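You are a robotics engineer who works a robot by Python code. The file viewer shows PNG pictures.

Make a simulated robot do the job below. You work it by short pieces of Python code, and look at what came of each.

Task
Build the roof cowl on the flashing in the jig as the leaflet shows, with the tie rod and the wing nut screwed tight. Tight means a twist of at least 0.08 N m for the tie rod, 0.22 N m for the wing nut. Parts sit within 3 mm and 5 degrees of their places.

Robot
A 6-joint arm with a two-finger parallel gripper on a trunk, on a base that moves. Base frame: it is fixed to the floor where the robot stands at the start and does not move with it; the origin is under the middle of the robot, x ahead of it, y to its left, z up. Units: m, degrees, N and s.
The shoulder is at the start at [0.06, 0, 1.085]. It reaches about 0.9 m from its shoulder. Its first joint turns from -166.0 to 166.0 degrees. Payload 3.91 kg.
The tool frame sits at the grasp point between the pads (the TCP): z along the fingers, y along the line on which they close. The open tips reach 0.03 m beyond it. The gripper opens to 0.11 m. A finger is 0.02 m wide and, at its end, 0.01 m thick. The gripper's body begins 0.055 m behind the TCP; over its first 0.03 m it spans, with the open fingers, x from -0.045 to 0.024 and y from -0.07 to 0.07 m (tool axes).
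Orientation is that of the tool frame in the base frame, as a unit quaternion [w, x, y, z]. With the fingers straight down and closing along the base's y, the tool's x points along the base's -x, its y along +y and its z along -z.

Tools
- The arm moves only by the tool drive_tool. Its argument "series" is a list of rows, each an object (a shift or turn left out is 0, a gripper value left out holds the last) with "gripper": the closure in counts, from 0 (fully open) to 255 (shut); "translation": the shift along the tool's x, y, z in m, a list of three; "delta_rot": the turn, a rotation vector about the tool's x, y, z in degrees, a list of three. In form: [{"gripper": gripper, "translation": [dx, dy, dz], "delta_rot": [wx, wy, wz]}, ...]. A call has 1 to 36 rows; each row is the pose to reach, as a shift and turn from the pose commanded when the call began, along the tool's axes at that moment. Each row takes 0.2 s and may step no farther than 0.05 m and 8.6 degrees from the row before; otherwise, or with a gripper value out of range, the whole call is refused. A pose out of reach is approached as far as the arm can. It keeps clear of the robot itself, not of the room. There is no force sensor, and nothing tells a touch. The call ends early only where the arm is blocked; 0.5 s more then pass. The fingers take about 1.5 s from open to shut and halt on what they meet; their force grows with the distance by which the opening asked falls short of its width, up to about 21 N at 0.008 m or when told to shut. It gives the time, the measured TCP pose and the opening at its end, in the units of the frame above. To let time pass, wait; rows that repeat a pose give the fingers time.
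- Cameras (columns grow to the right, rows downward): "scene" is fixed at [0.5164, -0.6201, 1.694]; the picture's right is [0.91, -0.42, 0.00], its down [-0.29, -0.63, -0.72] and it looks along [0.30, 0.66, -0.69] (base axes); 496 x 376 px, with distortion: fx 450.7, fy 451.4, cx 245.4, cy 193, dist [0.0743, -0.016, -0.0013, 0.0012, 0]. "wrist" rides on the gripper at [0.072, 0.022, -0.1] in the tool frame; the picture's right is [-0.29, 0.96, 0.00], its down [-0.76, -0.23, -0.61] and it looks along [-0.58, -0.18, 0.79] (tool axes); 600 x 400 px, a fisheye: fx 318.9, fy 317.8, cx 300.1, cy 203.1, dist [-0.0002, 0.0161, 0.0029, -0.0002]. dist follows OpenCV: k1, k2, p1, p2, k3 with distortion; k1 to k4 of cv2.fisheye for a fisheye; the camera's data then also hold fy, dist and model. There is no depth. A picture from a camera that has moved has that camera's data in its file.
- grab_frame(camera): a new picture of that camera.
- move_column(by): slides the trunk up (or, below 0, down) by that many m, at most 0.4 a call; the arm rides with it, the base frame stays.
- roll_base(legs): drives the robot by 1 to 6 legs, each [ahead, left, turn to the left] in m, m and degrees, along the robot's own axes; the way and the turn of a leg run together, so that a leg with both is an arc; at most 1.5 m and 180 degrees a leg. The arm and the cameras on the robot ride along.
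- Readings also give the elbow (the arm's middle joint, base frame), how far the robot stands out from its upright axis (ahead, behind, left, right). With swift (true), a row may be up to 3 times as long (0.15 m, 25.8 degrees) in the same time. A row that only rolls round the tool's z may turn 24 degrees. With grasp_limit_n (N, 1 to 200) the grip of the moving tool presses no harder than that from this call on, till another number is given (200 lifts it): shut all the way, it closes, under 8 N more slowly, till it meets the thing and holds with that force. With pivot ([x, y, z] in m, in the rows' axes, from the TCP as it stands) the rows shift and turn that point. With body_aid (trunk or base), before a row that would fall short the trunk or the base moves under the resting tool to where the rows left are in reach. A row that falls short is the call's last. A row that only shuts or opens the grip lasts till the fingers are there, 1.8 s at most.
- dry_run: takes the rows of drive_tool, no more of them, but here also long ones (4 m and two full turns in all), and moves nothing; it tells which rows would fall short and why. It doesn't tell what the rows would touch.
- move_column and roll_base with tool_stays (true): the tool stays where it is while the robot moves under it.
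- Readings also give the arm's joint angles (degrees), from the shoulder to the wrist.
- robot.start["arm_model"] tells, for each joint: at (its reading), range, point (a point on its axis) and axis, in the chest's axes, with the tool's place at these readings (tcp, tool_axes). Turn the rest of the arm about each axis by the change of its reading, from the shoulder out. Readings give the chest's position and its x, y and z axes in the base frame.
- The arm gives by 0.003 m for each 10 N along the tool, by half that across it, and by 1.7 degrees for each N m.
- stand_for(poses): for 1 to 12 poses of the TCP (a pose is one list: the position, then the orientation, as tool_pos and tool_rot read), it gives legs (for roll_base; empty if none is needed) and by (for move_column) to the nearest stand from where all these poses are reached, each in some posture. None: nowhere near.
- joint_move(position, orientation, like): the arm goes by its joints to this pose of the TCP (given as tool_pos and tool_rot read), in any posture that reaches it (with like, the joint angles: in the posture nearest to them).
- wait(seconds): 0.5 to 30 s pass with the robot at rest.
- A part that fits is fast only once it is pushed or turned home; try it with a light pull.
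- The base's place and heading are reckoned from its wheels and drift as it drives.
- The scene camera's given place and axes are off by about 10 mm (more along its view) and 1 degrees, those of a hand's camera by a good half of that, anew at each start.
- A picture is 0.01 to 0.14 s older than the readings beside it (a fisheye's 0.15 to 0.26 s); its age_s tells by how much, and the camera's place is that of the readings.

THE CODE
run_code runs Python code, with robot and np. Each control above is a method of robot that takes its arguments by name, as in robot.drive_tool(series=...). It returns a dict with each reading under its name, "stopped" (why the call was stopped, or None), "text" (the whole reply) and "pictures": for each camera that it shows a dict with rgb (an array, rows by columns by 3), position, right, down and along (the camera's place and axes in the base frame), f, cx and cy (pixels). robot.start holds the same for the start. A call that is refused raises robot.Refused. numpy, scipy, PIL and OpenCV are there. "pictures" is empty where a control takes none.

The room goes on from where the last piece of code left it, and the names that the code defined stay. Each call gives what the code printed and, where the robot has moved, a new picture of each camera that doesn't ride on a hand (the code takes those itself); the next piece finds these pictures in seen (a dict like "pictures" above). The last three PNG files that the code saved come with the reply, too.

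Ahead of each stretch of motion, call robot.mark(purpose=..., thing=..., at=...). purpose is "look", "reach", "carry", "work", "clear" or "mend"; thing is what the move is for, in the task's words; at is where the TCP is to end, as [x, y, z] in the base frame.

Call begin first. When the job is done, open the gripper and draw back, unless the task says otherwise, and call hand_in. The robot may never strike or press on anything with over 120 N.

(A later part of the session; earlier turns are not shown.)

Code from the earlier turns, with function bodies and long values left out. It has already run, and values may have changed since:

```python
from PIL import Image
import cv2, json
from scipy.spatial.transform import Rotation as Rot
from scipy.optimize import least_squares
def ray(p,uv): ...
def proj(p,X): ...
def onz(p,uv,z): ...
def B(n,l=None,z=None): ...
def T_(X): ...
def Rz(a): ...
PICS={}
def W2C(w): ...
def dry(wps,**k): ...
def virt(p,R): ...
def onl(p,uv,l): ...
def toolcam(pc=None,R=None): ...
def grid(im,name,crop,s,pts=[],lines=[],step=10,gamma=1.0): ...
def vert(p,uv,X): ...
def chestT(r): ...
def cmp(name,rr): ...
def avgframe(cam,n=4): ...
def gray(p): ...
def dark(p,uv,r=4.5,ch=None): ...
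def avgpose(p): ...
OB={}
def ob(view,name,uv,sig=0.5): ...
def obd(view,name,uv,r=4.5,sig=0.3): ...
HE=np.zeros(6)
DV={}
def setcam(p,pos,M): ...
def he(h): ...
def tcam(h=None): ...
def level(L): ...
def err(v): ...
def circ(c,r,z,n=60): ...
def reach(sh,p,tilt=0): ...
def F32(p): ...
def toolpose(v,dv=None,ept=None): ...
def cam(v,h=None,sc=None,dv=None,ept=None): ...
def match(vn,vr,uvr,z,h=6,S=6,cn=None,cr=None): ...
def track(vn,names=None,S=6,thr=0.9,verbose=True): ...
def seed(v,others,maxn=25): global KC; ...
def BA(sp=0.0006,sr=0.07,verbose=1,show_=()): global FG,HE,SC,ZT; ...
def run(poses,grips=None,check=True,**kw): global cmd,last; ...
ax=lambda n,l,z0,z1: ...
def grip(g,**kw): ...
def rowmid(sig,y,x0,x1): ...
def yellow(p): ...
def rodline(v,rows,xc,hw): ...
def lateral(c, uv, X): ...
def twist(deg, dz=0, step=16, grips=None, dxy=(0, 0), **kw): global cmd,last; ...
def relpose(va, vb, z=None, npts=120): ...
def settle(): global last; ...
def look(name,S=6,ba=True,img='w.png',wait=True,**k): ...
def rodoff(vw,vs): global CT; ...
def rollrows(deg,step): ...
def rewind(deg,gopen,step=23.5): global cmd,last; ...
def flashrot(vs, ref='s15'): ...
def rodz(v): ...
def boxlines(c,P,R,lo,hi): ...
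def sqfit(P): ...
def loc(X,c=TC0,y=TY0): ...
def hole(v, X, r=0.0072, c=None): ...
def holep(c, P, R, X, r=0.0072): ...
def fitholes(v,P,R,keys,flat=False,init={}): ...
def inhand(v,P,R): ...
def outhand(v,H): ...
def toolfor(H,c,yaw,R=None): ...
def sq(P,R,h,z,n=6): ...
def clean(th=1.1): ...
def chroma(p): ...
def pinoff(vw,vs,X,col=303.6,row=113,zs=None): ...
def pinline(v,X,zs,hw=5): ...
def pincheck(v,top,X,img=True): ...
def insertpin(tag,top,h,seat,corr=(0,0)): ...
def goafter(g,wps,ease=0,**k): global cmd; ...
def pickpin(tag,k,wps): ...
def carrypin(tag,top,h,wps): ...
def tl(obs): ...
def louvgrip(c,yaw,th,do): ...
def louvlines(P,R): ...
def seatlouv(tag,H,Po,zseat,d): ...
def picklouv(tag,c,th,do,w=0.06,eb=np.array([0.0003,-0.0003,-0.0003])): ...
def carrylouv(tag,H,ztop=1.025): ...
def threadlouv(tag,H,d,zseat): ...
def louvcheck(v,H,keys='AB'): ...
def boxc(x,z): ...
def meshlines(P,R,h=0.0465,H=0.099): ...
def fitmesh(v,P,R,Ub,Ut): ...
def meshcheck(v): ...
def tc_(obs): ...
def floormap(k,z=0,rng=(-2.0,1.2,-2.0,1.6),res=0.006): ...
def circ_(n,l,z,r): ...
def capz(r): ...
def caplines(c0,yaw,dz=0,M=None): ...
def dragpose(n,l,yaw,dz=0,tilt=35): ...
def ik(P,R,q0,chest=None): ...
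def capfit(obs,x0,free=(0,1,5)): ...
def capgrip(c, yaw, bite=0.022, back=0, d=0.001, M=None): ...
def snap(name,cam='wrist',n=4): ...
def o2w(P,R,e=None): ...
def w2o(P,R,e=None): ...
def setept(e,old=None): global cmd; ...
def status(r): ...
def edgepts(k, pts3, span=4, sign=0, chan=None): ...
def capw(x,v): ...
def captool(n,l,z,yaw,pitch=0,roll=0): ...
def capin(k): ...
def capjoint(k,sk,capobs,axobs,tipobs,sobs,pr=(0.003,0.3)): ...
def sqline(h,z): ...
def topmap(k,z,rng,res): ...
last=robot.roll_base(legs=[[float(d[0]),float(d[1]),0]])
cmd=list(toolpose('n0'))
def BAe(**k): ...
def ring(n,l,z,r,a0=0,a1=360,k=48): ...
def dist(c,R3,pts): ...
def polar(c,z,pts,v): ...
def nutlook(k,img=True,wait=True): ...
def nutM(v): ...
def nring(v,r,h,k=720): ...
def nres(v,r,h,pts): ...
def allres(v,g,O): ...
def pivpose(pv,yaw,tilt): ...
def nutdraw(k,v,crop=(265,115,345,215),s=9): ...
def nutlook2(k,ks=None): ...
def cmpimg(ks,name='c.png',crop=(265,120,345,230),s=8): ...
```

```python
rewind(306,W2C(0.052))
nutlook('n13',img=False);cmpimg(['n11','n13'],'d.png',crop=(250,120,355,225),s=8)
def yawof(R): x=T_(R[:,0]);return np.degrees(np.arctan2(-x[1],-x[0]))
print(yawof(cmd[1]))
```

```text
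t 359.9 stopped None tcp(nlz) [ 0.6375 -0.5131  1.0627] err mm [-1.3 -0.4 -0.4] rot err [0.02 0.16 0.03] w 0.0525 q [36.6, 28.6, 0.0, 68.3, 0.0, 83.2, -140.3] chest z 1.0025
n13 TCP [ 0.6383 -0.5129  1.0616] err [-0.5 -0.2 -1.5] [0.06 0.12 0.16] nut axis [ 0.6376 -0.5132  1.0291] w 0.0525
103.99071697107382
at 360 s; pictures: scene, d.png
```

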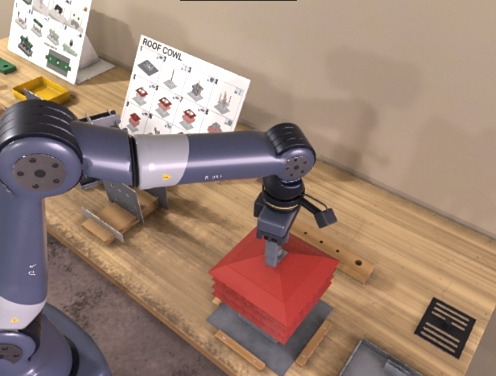

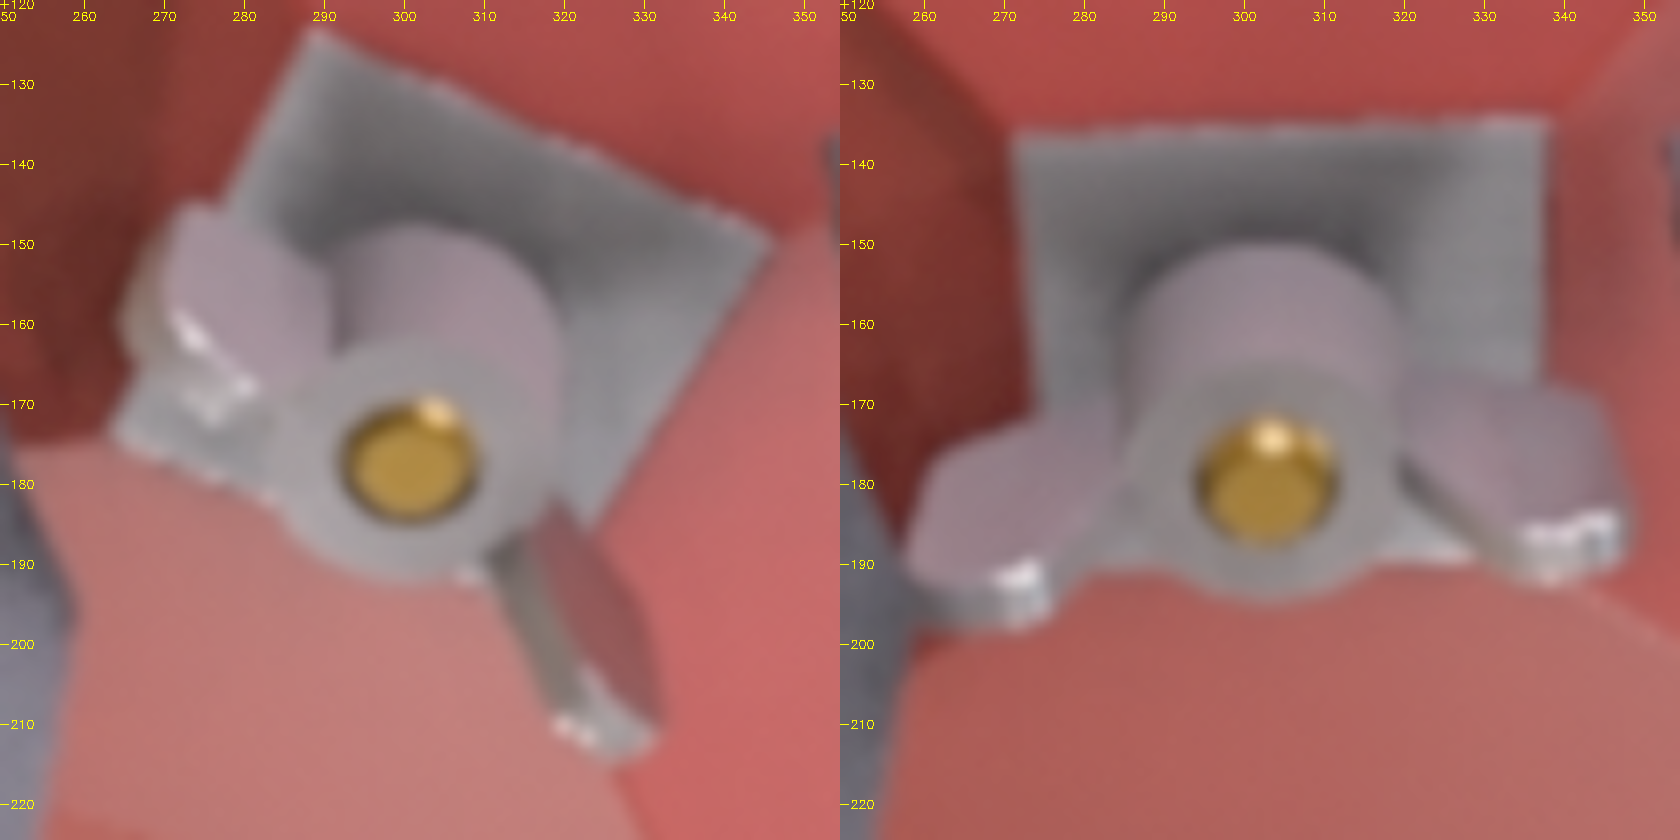

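```python
PC={'BR':(1,-1),'FR':(-1,-1),'BL':(1,1),'FL':(-1,1)}
DATA={
 'n9':dict(adv=0,pl=[('BR',(288.3,121.3)),('FL',(321.7,193.3))],top=(304.4,176.0),bot=[(305,146.3),(314,149),(320.5,156.5)],rim=[(302,190.8),(286.2,176),(321.7,176)]),
 'n11':dict(adv=330,pl=[('BR',(288.5,122.5)),('FR',(346.8,150)),('BL',(262.7,175))],top=(300.8,177.2),bot=[(301,147),(311,149.8),(318,157)],rim=[(301,192.4),(283,178)]),
 'n13':dict(adv=664,pl=[('BR',(270.5,135.7)),('FR',(338.3,133.7))],top=(302.8,179.6),bot=[(303,149.6),(291,153.5),(314,153.3),(319.3,160)],rim=[(303,194.8),(285,180),(303,164.4)]),
 'n10':dict(adv=330,pl=[('BR',(311.5,121.3)),('BL',(260.5,158)),('FL',(300,197.5))],top=(303.9,176.3),bot=[(307,147.5)],rim=[(304,191),(305,162)]),
 'n12':dict(adv=664,pl=[('BR',(311.5,121.7)),('BL',(260,159)),('FL',(300,198.5))],top=(303.3,176.0),bot=[(304,147)],rim=[(304,190.7),(305,161.3)]),
 'n8':dict(adv=0,pl=[('BR',(287.3,129.3)),('FR',(348,145.3))],top=(305.6,184.4),bot=[],rim=[(302,195.7),(288.5,185)]),
}
def gapfit(DATA):
    ks=list(DATA)
    def f(v):
        ax,zt,h,rt,rb,hp,yw=v[:2],v[2],v[3],v[4],v[5],v[6],v[7];r=[];M=Rot.from_euler('z',yw,degrees=True).as_matrix()
        for i,k in enumerate(ks):
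            D=DATA[k];dv=v[8+3*i:11+3*i];c=cam(k,dv=DV.get(k,np.zeros(6))+np.r_[B(dv),0,0,0]);z=zt-D['adv']/360*0.00125
            for nm,q in D['pl']: r+=list((proj(c,B(np.array([0.6369,-0.5125,1.027])+M@np.array([PC[nm][0]*hp,PC[nm][1]*hp,0])))-q)/0.5)
            r+=list((proj(c,B(ax[0],ax[1],z))-D['top'])/0.4)
            r+=[(np.linalg.norm(T_(onz(c,q,z-h))[:2]-ax)-rb)/0.0002 for q in D['bot']]+[(np.linalg.norm(T_(onz(c,q,z))[:2]-ax)-rt)/0.0002 for q in D['rim']]
            r+=list(dv/0.001)
        return np.array(r)
    v0=np.r_[0.6384,-0.5133,1.0455,0.0135,0.0082,0.0085,0.0164,-0.8,np.zeros(3*len(ks))]
    s=least_squares(f,v0,x_scale=np.r_[[1e-3]*7,1,[1e-3]*(3*len(ks))],loss='soft_l1');Cv=np.linalg.inv(s.jac.T@s.jac);v=s.x
    print(v[:8].round(4),'rms',np.sqrt((s.fun**2).mean()).round(2));g=v[2]-v[3]-1.027;print('gap at start mm',round(g*1e3,2),'+-',round(1e3*np.sqrt(Cv[2,2]+Cv[3,3]-2*Cv[2,3]),2),'deg',round(g/0.00125*360));return v
vg=gapfit(DATA)
c=cam('n13');a,b=[T_(onz(c,q,1.046)) for q in ((257.5,190),(348.7,186))];print(np.linalg.norm(a-b),a,b)
```

```text
[ 0.6383 -0.5125  1.0441  0.0136  0.0084  0.0089  0.0163 -0.8217] rms 0.64
gap at start mm 3.5 +- 0.74 deg 1008
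0.04237268316515697 [ 0.6595 -0.51    1.046 ] [ 0.6172 -0.5104  1.046 ]
at 360 s; pictures: none, as the robot has not moved
```

```python
run([(cmd[0]+B(0.0003,0.0,0),cmd[1])],[W2C(0.0375)],check=False)
p=snap('n14');print(last['grip_width'])
assert last['grip_width']>0.0385
twist(306,dz=-0.0006,step=19)
nutlook('n15',img=False);cmpimg(['n14','n15'],'a.png',crop=(240,115,365,235),s=7)
```

```text
t 360.9 stopped None tcp(nlz) [ 0.6387 -0.5135  1.0619] err mm [-0.3 -0.8 -1.2] rot err [0.02 0.16 0.13] w 0.0407 q [36.5, 28.6, 0.0, 68.2, 0.0, 83.3, -140.3] chest z 1.0025
0.0407
t 365.1 stopped None tcp(nlz) [ 0.6403 -0.5122  1.0621] err mm [ 1.2  0.5 -0.4] rot err [0.2  0.16 0.09] w 0.0407 q [36.4, 28.6, 0.0, 68.3, 0.0, 83.2, 166.0] chest z 1.0025
n15 TCP [ 0.639  -0.5124  1.0616] err [-0.   0.4 -0.9] [ 0.01  0.24 -0.05] nut axis [ 0.6388 -0.513   1.0291] w 0.0407
at 366 s; pictures: scene, a.png
```

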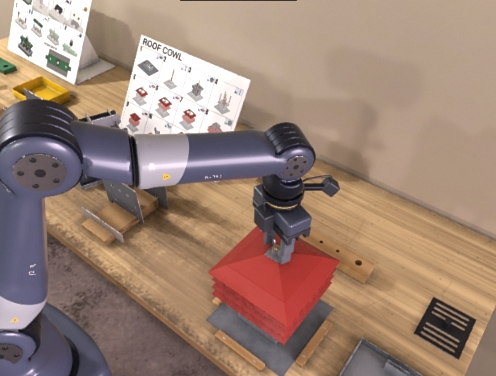

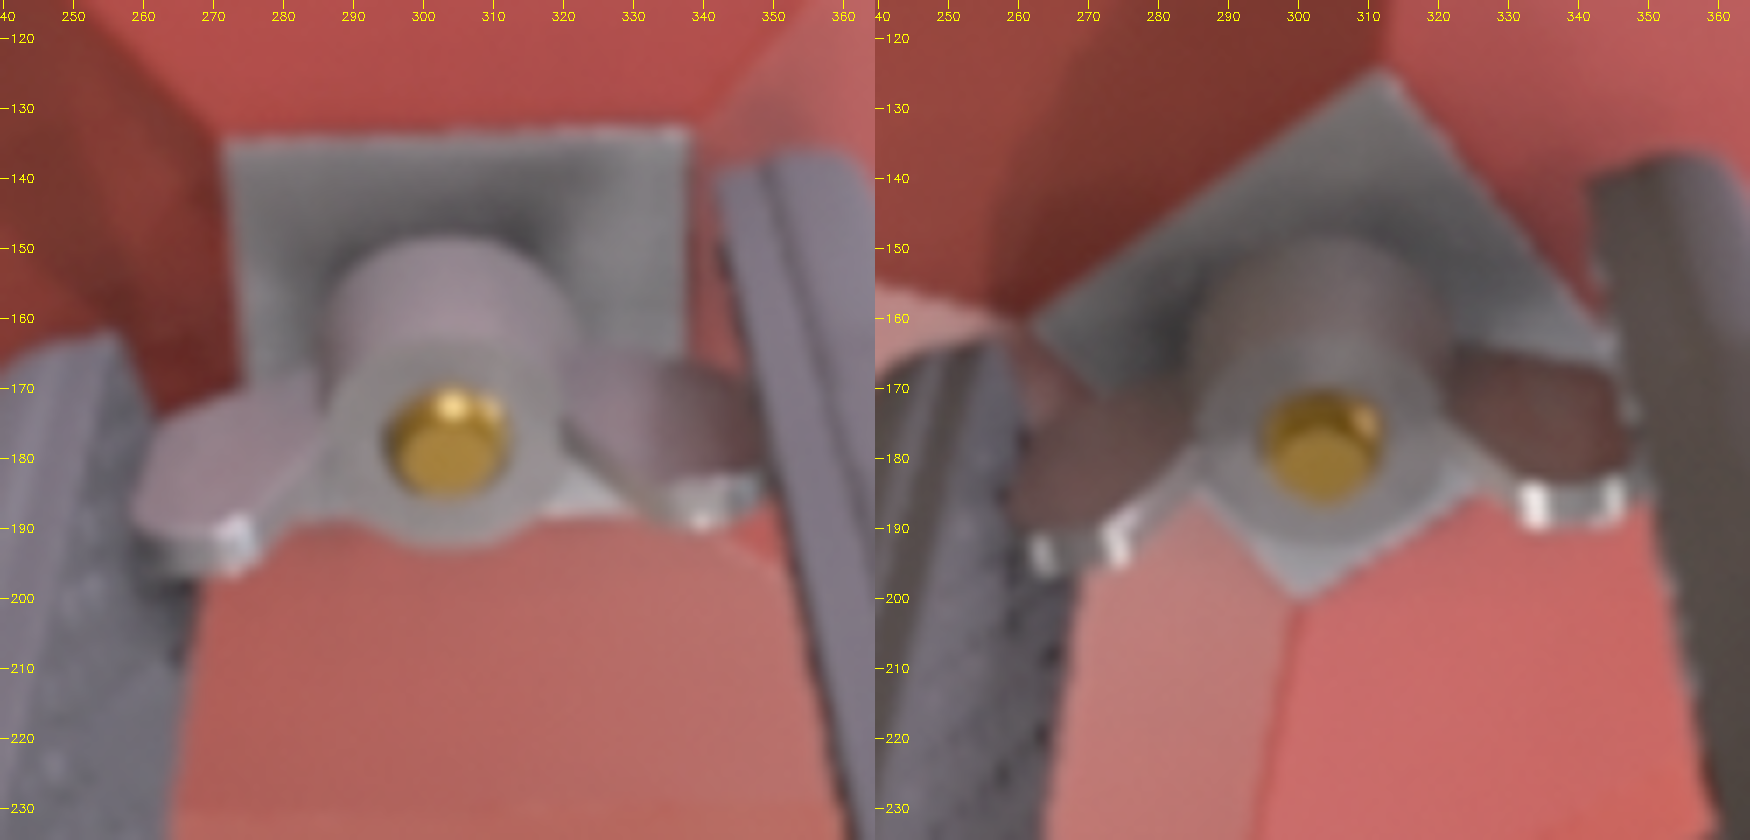

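```python
rewind(334,W2C(0.051))
run([(cmd[0].copy(),cmd[1])],[W2C(0.0375)],check=False)
p=snap('n16');print(last['grip_width'])
assert last['grip_width']>0.0385
twist(334,dz=-0.0009,step=18)
nutlook('n17',img=False);cmpimg(['n16','n17'],'b.png',crop=(240,115,365,235),s=7)
```

```text
t 369.6 stopped None tcp(nlz) [ 0.6395 -0.5133  1.0616] err mm [ 0.5 -0.6 -0.9] rot err [0.05 0.25 0.19] w 0.0506 q [36.4, 28.7, 0.0, 68.1, -0.1, 83.3, -168.2] chest z 1.0025
t 370.2 stopped None tcp(nlz) [ 0.6414 -0.5144  1.063 ] err mm [ 2.4 -1.7  0.5] rot err [0.03 0.41 0.19] w 0.0398 q [36.4, 28.8, 0.0, 67.9, -0.1, 83.5, -168.1] chest z 1.0025
0.0398
t 375.0 stopped None tcp(nlz) [ 0.6391 -0.514   1.0604] err mm [ 0.1 -1.3 -1.2] rot err [-0.01  0.26  0.2 ] w 0.0385 q [36.3, 28.9, 0.0, 68.0, -0.2, 83.2, 165.9] chest z 1.0026
n17 TCP [ 0.6401 -0.513   1.061 ] err [ 1.  -0.3 -0.6] [-0.08  0.29  0.3 ] nut axis [ 0.6398 -0.5137  1.0285] w 0.0386
at 375 s; pictures: scene, b.png
```

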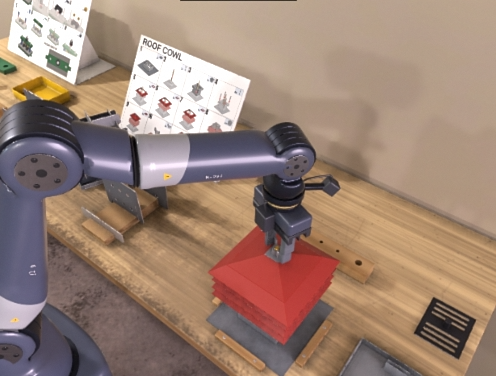

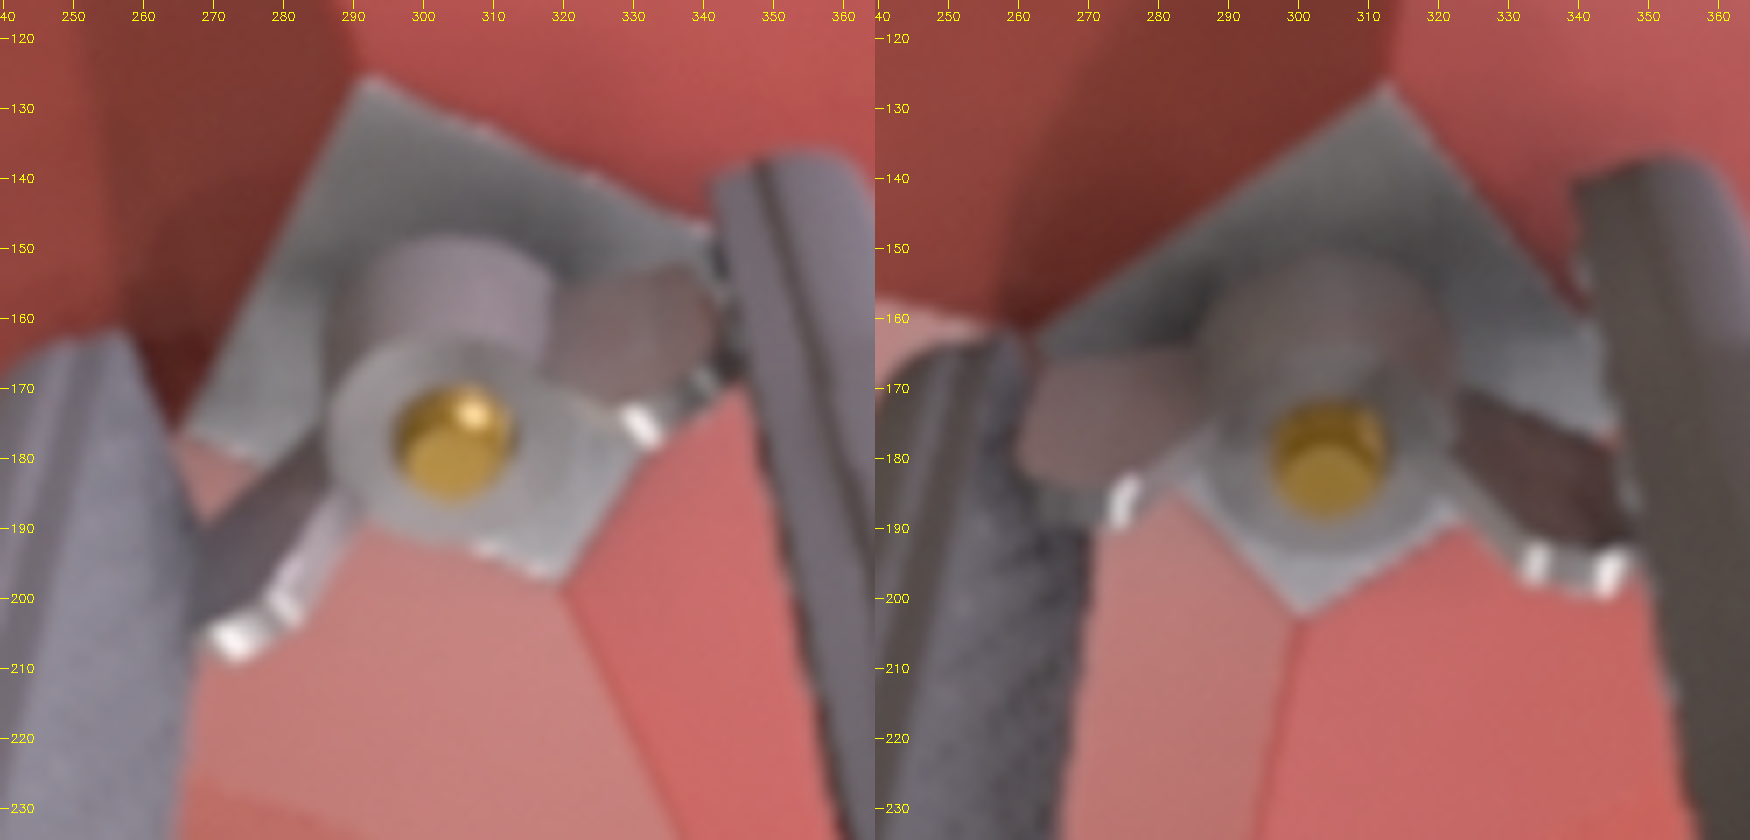

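```python
def relrot(k1,k2):
    # rotation and shift of the wrist camera between two near pictures, from dense flow on bench and floor
    a,b=[cv2.cvtColor(PICS[k]['rgb'],cv2.COLOR_RGB2GRAY) for k in (k1,k2)]
    rgb=PICS[k1]['rgb'].astype(int);m=np.zeros(a.shape,np.uint8);m[10:230,10:590]=255;m[230:290,10:110]=255;m[120:,190:420]=0;m[200:,420:560]=0
    m[(rgb[...,0]>1.8*rgb[...,1])]=0;m=cv2.erode(m,np.ones((15,15),np.uint8))
    p0=cv2.goodFeaturesToTrack(a,300,0.005,8,mask=m);p1,st,_=cv2.calcOpticalFlowPyrLK(a,b,p0,None,winSize=(17,17),maxLevel=2)
    p0,p1=p0[st[:,0]==1,0],p1[st[:,0]==1,0];c1=cam(k1);P,R=toolpose(k1)
    X=np.array([onz(c1,q,0.819) for q in p0]);t=T_(X);fl=(t[:,0]<0.49)|(t[:,1]<-0.882)
    X[fl]=[onz(c1,q,0) for q in p0[fl]] if fl.any() else X[fl]
    ok=np.array([ray(c1,q)[2]<-0.3 for q in p0])&(t[:,0]<1.17);X,p1=X[ok],p1[ok];pc,M=he(HE)
    def f(v):
        Rn=Rot.from_rotvec(np.radians(v[3:])).as_matrix()@R;return (proj(setcam(PICS[k1],P+v[:3]*1e-3+Rn@pc,Rn@M),X)-p1).ravel()
    s=least_squares(f,np.zeros(6),loss='soft_l1',f_scale=0.15);print(k1,k2,len(X),'shift mm',T_(s.x[:3]).round(2),'rot',T_(s.x[3:]).round(3),'rms',np.sqrt(np.median(s.fun**2)).round(2));return s.x
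grip(W2C(0.051));p=snap('n18');relrot('n17','n18');print(err('n18'))
cmpimg(['n17','n18'],'c.png',crop=(240,115,365,235),s=7)
grid(PICS['n18'],'d.png',(0,0,600,400),2,step=50)
```

```text
t 376.0 stopped None tcp(nlz) [ 0.64   -0.5118  1.0614] err mm [ 0.9  0.9 -0.2] rot err [-0.01  0.26 -0.03] w 0.0504 q [36.3, 28.8, 0.0, 68.2, -0.2, 83.1, 166.2] chest z 1.0025
n17 n18 170 shift mm [ 0.15  0.61 -0.56] rot [ 0.014  0.02  -0.431] rms 0.09
(array([ 0.0012,  0.0008, -0.0009]), array([-0.0466,  0.231 , -0.0763]))
at 376 s; pictures: scene, c.png, d.png
```

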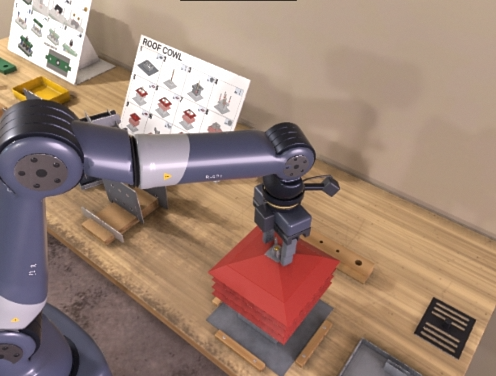

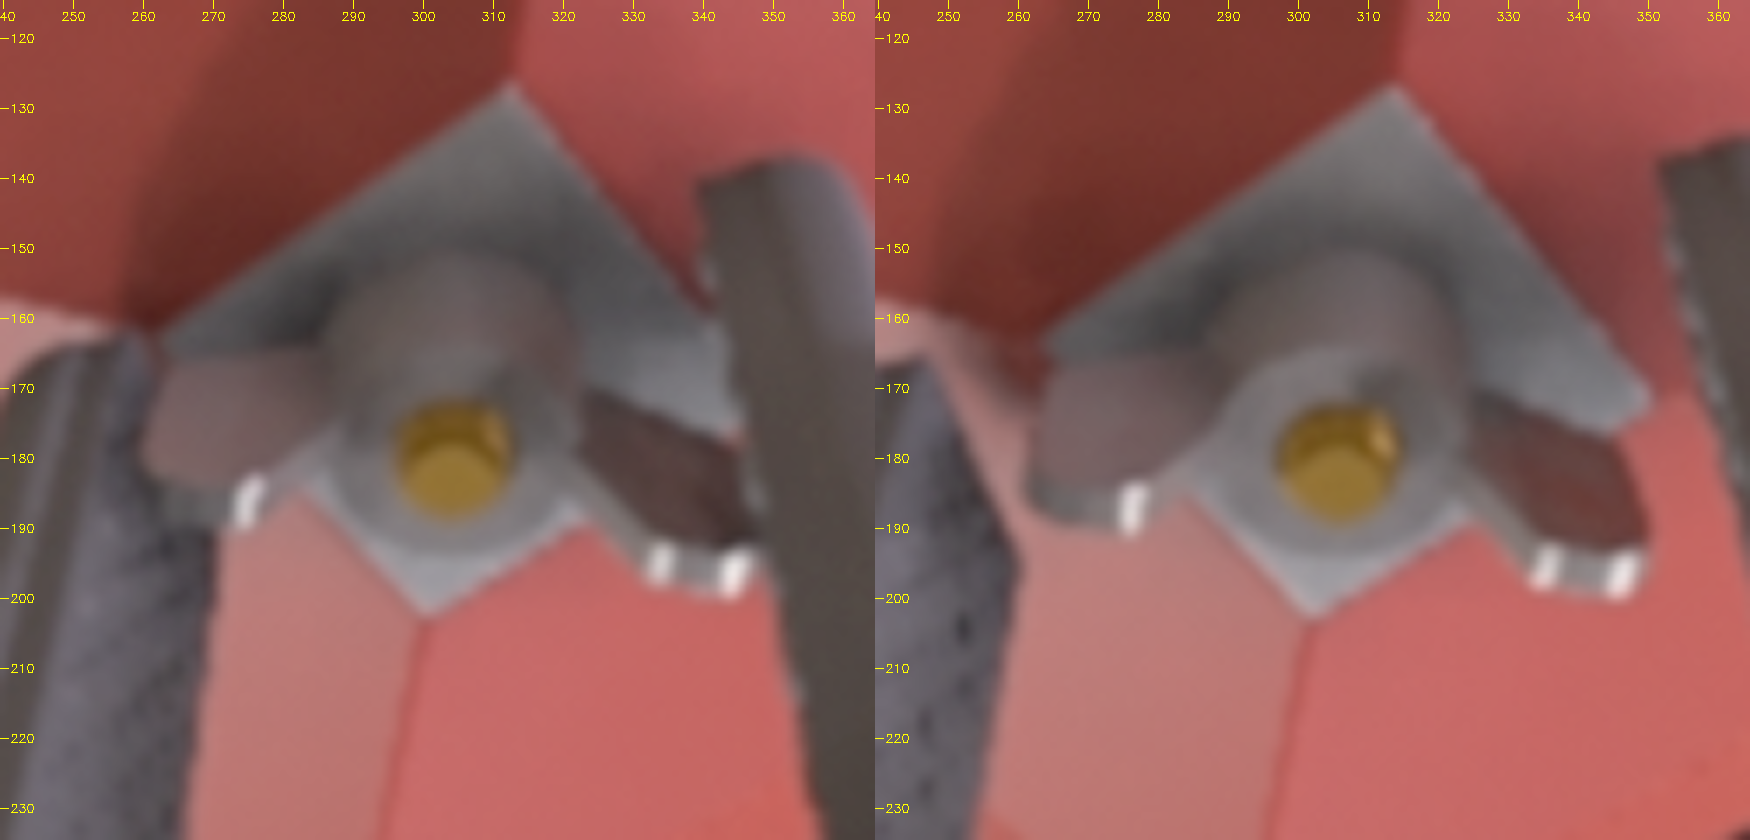

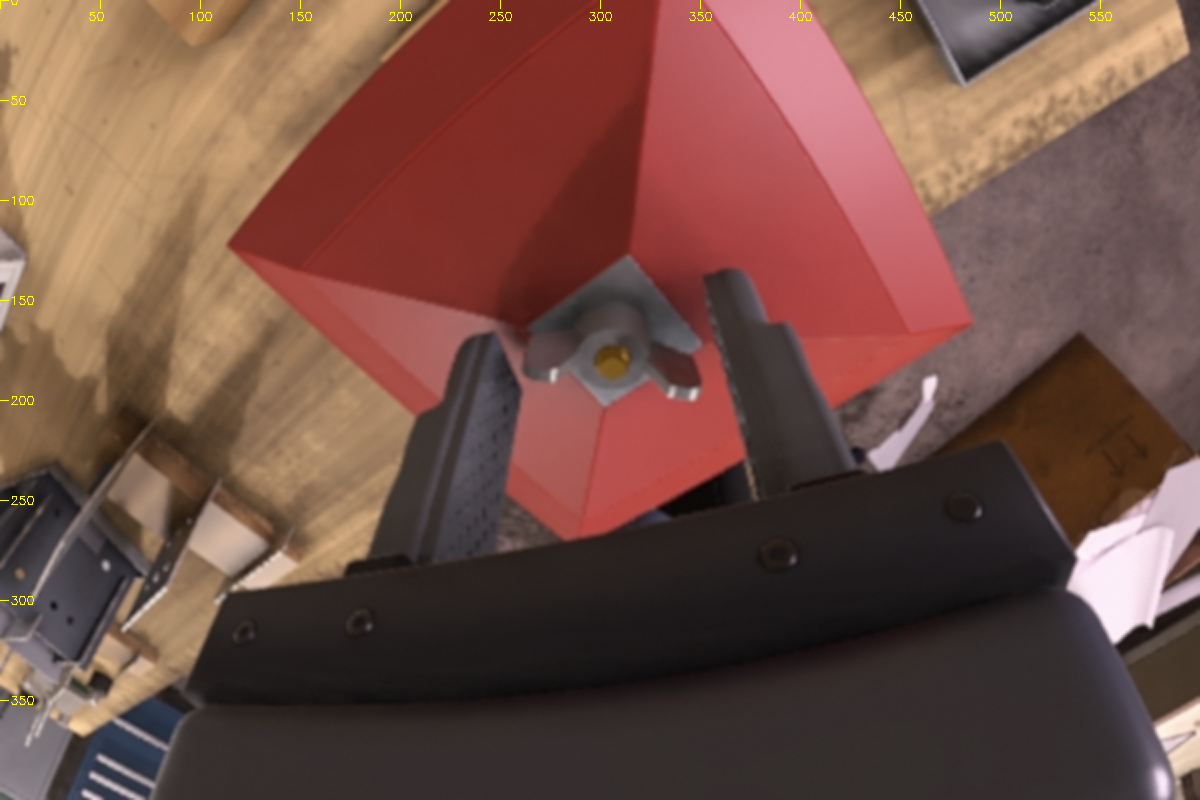

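```python
def wingang(k,a,b,z=1.047):
    A,B_=[T_(onz(cam(k),q,z)) for q in (a,b)];return np.degrees(np.arctan2(*(B_-A)[[1,0]]))%180
print('wings',wingang('n18',(276,187),(335.5,195.5)),'tool',yawof(cmd[1])%180)
rows=[dict(delta_rot=[0,0,float(-a)]) for a in rollrows(60,23.5)]+[dict(delta_rot=[0,0,-60.0],gripper=255)]
last=robot.drive_tool(series=rows);cmd=[cmd[0],cmd[1]@Rot.from_euler('z',-60,degrees=True).as_matrix()];status(last)
p=snap('n19')
twist(22,step=6)
p=snap('n20');s=snap('sn20','scene');print(err('n19'),err('n20'))
cmpimg(['n19','n20'],'a.png',crop=(240,115,365,235),s=7)
```

```text
wings 41.30398783564249 tool 157.97748040086762
t 378.1 stopped None tcp(nlz) [ 0.6398 -0.5118  1.0615] err mm [ 0.8  0.9 -0.1] rot err [0.2  0.36 0.05] w 0.0171 q [36.3, 28.8, 0.0, 68.1, -0.1, 83.4, 106.1] chest z 1.0025
t 379.4 stopped None tcp(nlz) [ 0.6399 -0.5124  1.0615] err mm [ 0.8  0.3 -0.1] rot err [-0.1   0.13  0.24] w 0.0171 q [36.4, 28.7, 0.0, 68.2, -0.1, 83.1, 127.7] chest z 1.0025
(array([ 0.0007,  0.0006, -0.0005]), array([0.1557, 0.3419, 0.0069])) (array([ 0.0001,  0.0004, -0.0003]), array([-0.0636,  0.0931,  0.2482]))
at 379 s; pictures: scene, a.png
```

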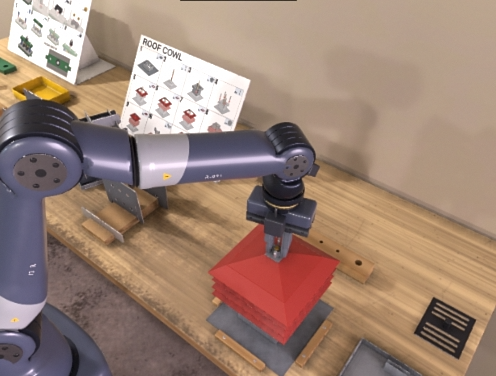

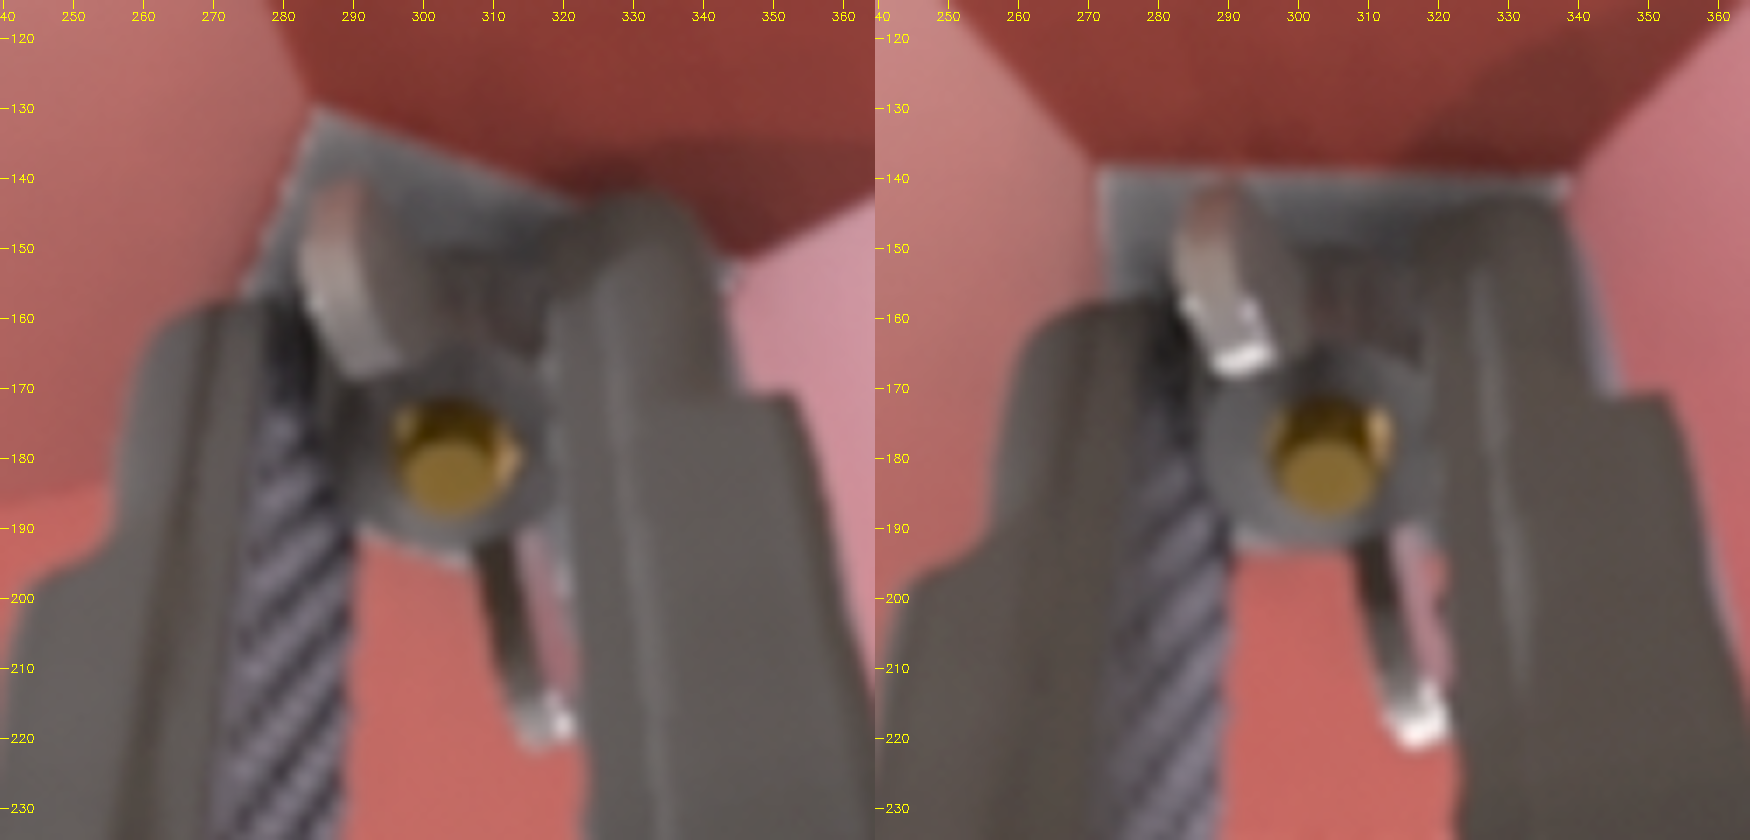

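```python
twist(24,step=6)
p=snap('n21');s=snap('sn21','scene');print(err('n21'))
cmpimg(['n20','n21'],'b.png',crop=(240,115,365,235),s=7)
Image.fromarray(np.hstack([grid(PICS[k],None,(190,200,360,376),5,step=20) for k in ('sn9','sn21')])).save('c.png')
```

```text
t 380.7 stopped None tcp(nlz) [ 0.6397 -0.512   1.0632] err mm [0.7 0.7 1.6] rot err [ 0.11 -0.03  0.04] w 0.0171 q [36.5, 28.7, 0.0, 68.3, 0.1, 83.0, 151.8] chest z 1.0025
(array([ 0.0003,  0.0003, -0.0001]), array([ 0.1002, -0.0199,  0.0353]))
at 381 s; pictures: scene, b.png, c.png
```

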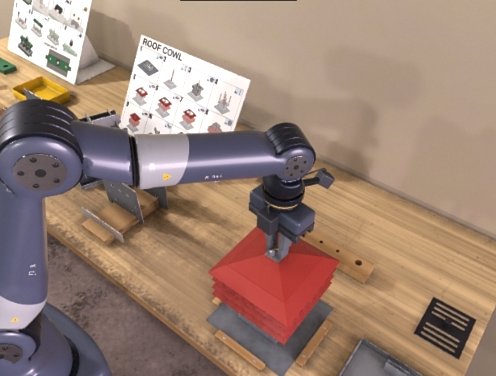

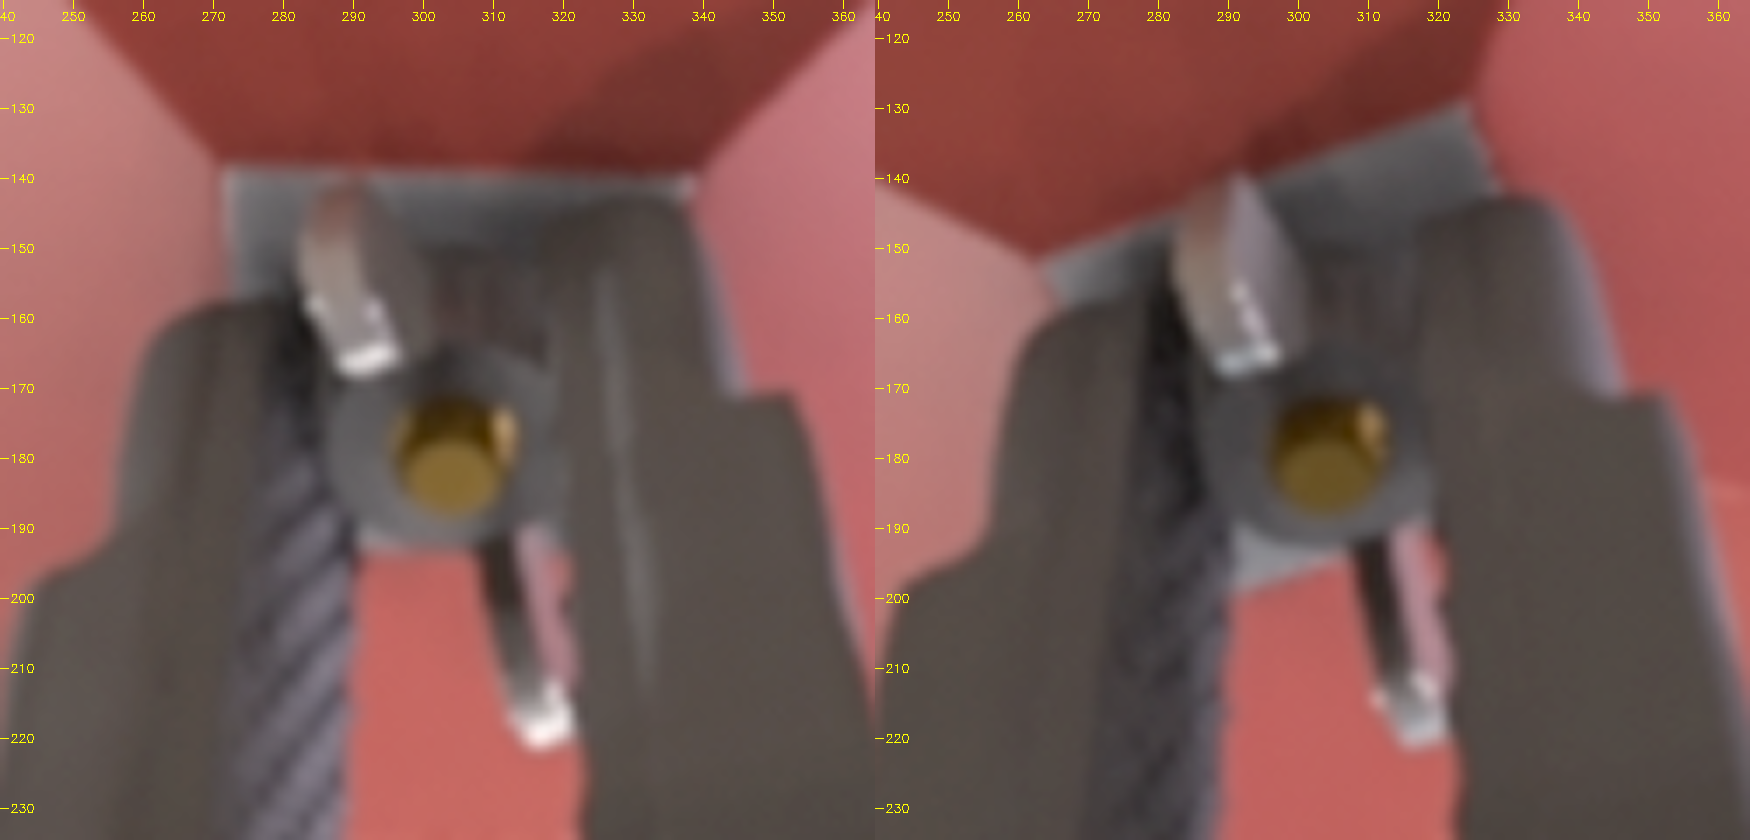

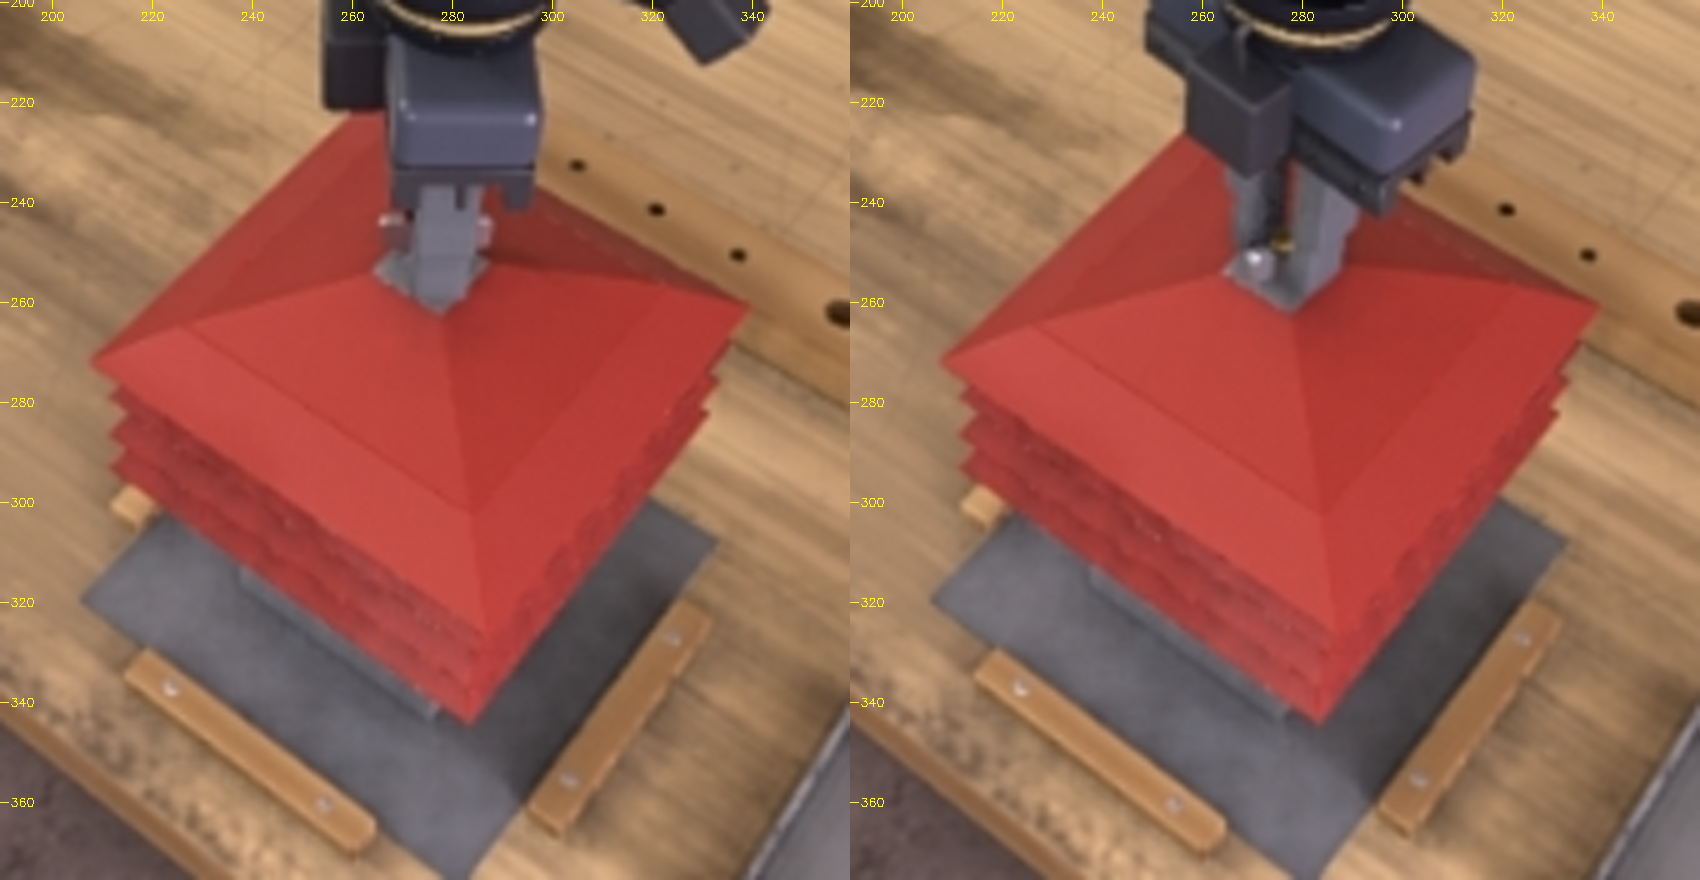

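```python
relrot('n15','n18');relrot('n12','n18');relrot('n10','n18');relrot('n15','n17')
for k in ('n19','n20','n21','n18','n16','n14'): track(k,verbose=False)
BAe(verbose=0,sr=0.2)
for k in ('n10','n12','n14','n15','n16','n17','n18','n19','n20','n21'): e=err(k);print(k,len([1 for v,n in OB if v==k]),(e[0]*1e3).round(1),e[1].round(2))
D2=dict(DATA)
D2['n14']=dict(adv=664,pl=[('BR',(270.7,134.2)),('FR',(338.3,132.3))],top=(303.3,178.0),bot=[(303.5,148),(291,152.3),(315,151.7),(321,160)],rim=[(303,193),(285.3,178),(303,163)])
D2['n15']=dict(adv=970,pl=[('BR',(311.7,123.3)),('BL',(260.3,160.3)),('FL',(300.3,200.5))],top=(303.5,177.5),bot=[(304,148.3),(292,152),(316,152)],rim=[(303,192.6),(285.3,177),(304,162.7)])
D2['n16']=dict(adv=970,pl=[('BR',(292,124.7)),('BL',(264.5,177)),('FL',(319.3,198))],top=(304.3,177.3),bot=[(305,148),(293,152),(316,151.7)],rim=[(303,192.3),(286,177),(304,162.3)])
D2['n18']=dict(adv=1167,pl=[('BR',(313.7,126.3)),('BL',(262.3,163.5)),('FL',(302,203.3)),('FR',(351.3,171.5))],top=(305.8,179.0),bot=[(306,150),(294,154),(318,153.5)],rim=[(305,194),(305,164.2)])
D2['n20']=dict(adv=1189,pl=[('BL',(271,138)),('BR',(339,139.3))],top=(304.0,178.3),bot=[(305,150)],rim=[(286,178),(305,163.6)])
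vg=gapfit(D2)
```

```text
n15 n18 190 shift mm [ 1.16  0.18 -0.82] rot [-0.112  0.019 -0.104] rms 0.2
n12 n18 199 shift mm [ 1.51  0.19 -2.45] rot [-0.038  0.096 -0.16 ] rms 0.25
n10 n18 221 shift mm [ 1.49  0.38 -4.7 ] rot [-0.047  0.471 -0.187] rms 0.23
n15 n17 190 shift mm [ 0.99 -0.44 -0.13] rot [-0.137 -0.025  0.333] rms 0.24
n10 31 [0.7 0.2 1.1] [-0.04 -0.17 -0.07]
n12 31 [-0.1  0.2 -0. ] [-0.04  0.17 -0.09]
n14 13 [-0.3 -0.  -1.4] [0.12 0.15 0.12]
n15 29 [-0.   0.5 -1. ] [ 0.    0.26 -0.13]
n16 23 [ 0.3 -0.4 -0. ] [0.05 0.26 0.  ]
n17 29 [ 1.  -0.2 -0.6] [-0.09  0.3   0.21]
n18 27 [ 1.2  0.8 -0.9] [-0.12  0.29 -0.24]
n19 21 [ 0.9  0.3 -0.3] [ 0.1   0.42 -0.23]
n20 11 [-0.6 -0.1 -0.3] [-0.15  0.3   1.09]
n21 8 [ 0.9 -0.5 -0. ] [-0.18 -0.27  0.75]
[ 0.6382 -0.5123  1.0439  0.0132  0.0084  0.0091  0.0163 -0.7883] rms 0.7
gap at start mm 3.77 +- 0.54 deg 1087
at 381 s; pictures: none, as the robot has not moved
```

```python
for k in ('n20','n21'):
    for key in [x_ for x_ in OB if x_[0]==k]: OB.pop(key)
    DV.pop(k,None)
print('wings',wingang('n21',(292.5,166),(317,217)),'tool',yawof(cmd[1]))
grip(W2C(0.051));p=snap('n22');relrot('n21','n22')
rows=[dict(delta_rot=[0,0,float(-a)]) for a in rollrows(212,23.5)]
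last=robot.drive_tool(series=rows);cmd=[cmd[0],cmd[1]@Rot.from_euler('z',-212,degrees=True).as_matrix()];status(last)
p=snap('n23');s=snap('sn23','scene');print(yawof(cmd[1]))
cmpimg(['n22','n23'],'a.png',crop=(240,115,365,235),s=7)
grid(s,'b.png',(250,220,302,275),16,step=5,gamma=0.8);
```

```text
wings 177.10521363722427 tool 172.05667395224873
t 381.5 stopped None tcp(nlz) [ 0.6406 -0.5118  1.0618] err mm [1.4 1.  0.2] rot err [0.14 0.07 0.04] w 0.0512 q [36.4, 28.6, 0.0, 68.3, 0.0, 83.2, 151.9] chest z 1.0025
n21 n22 300 shift mm [-0.3   0.17  0.36] rot [ 0.017 -0.018 -1.496] rms 0.39
t 384.2 stopped None tcp(nlz) [ 0.6394 -0.5135  1.0614] err mm [ 0.2 -0.7 -0.2] rot err [-0.12 -0.11  0.39] w 0.0512 q [36.5, 28.5, 0.0, 68.6, 0.1, 82.7, -60.5] chest z 1.0025
24.056673952248726
at 384 s; pictures: scene, a.png, b.png
```

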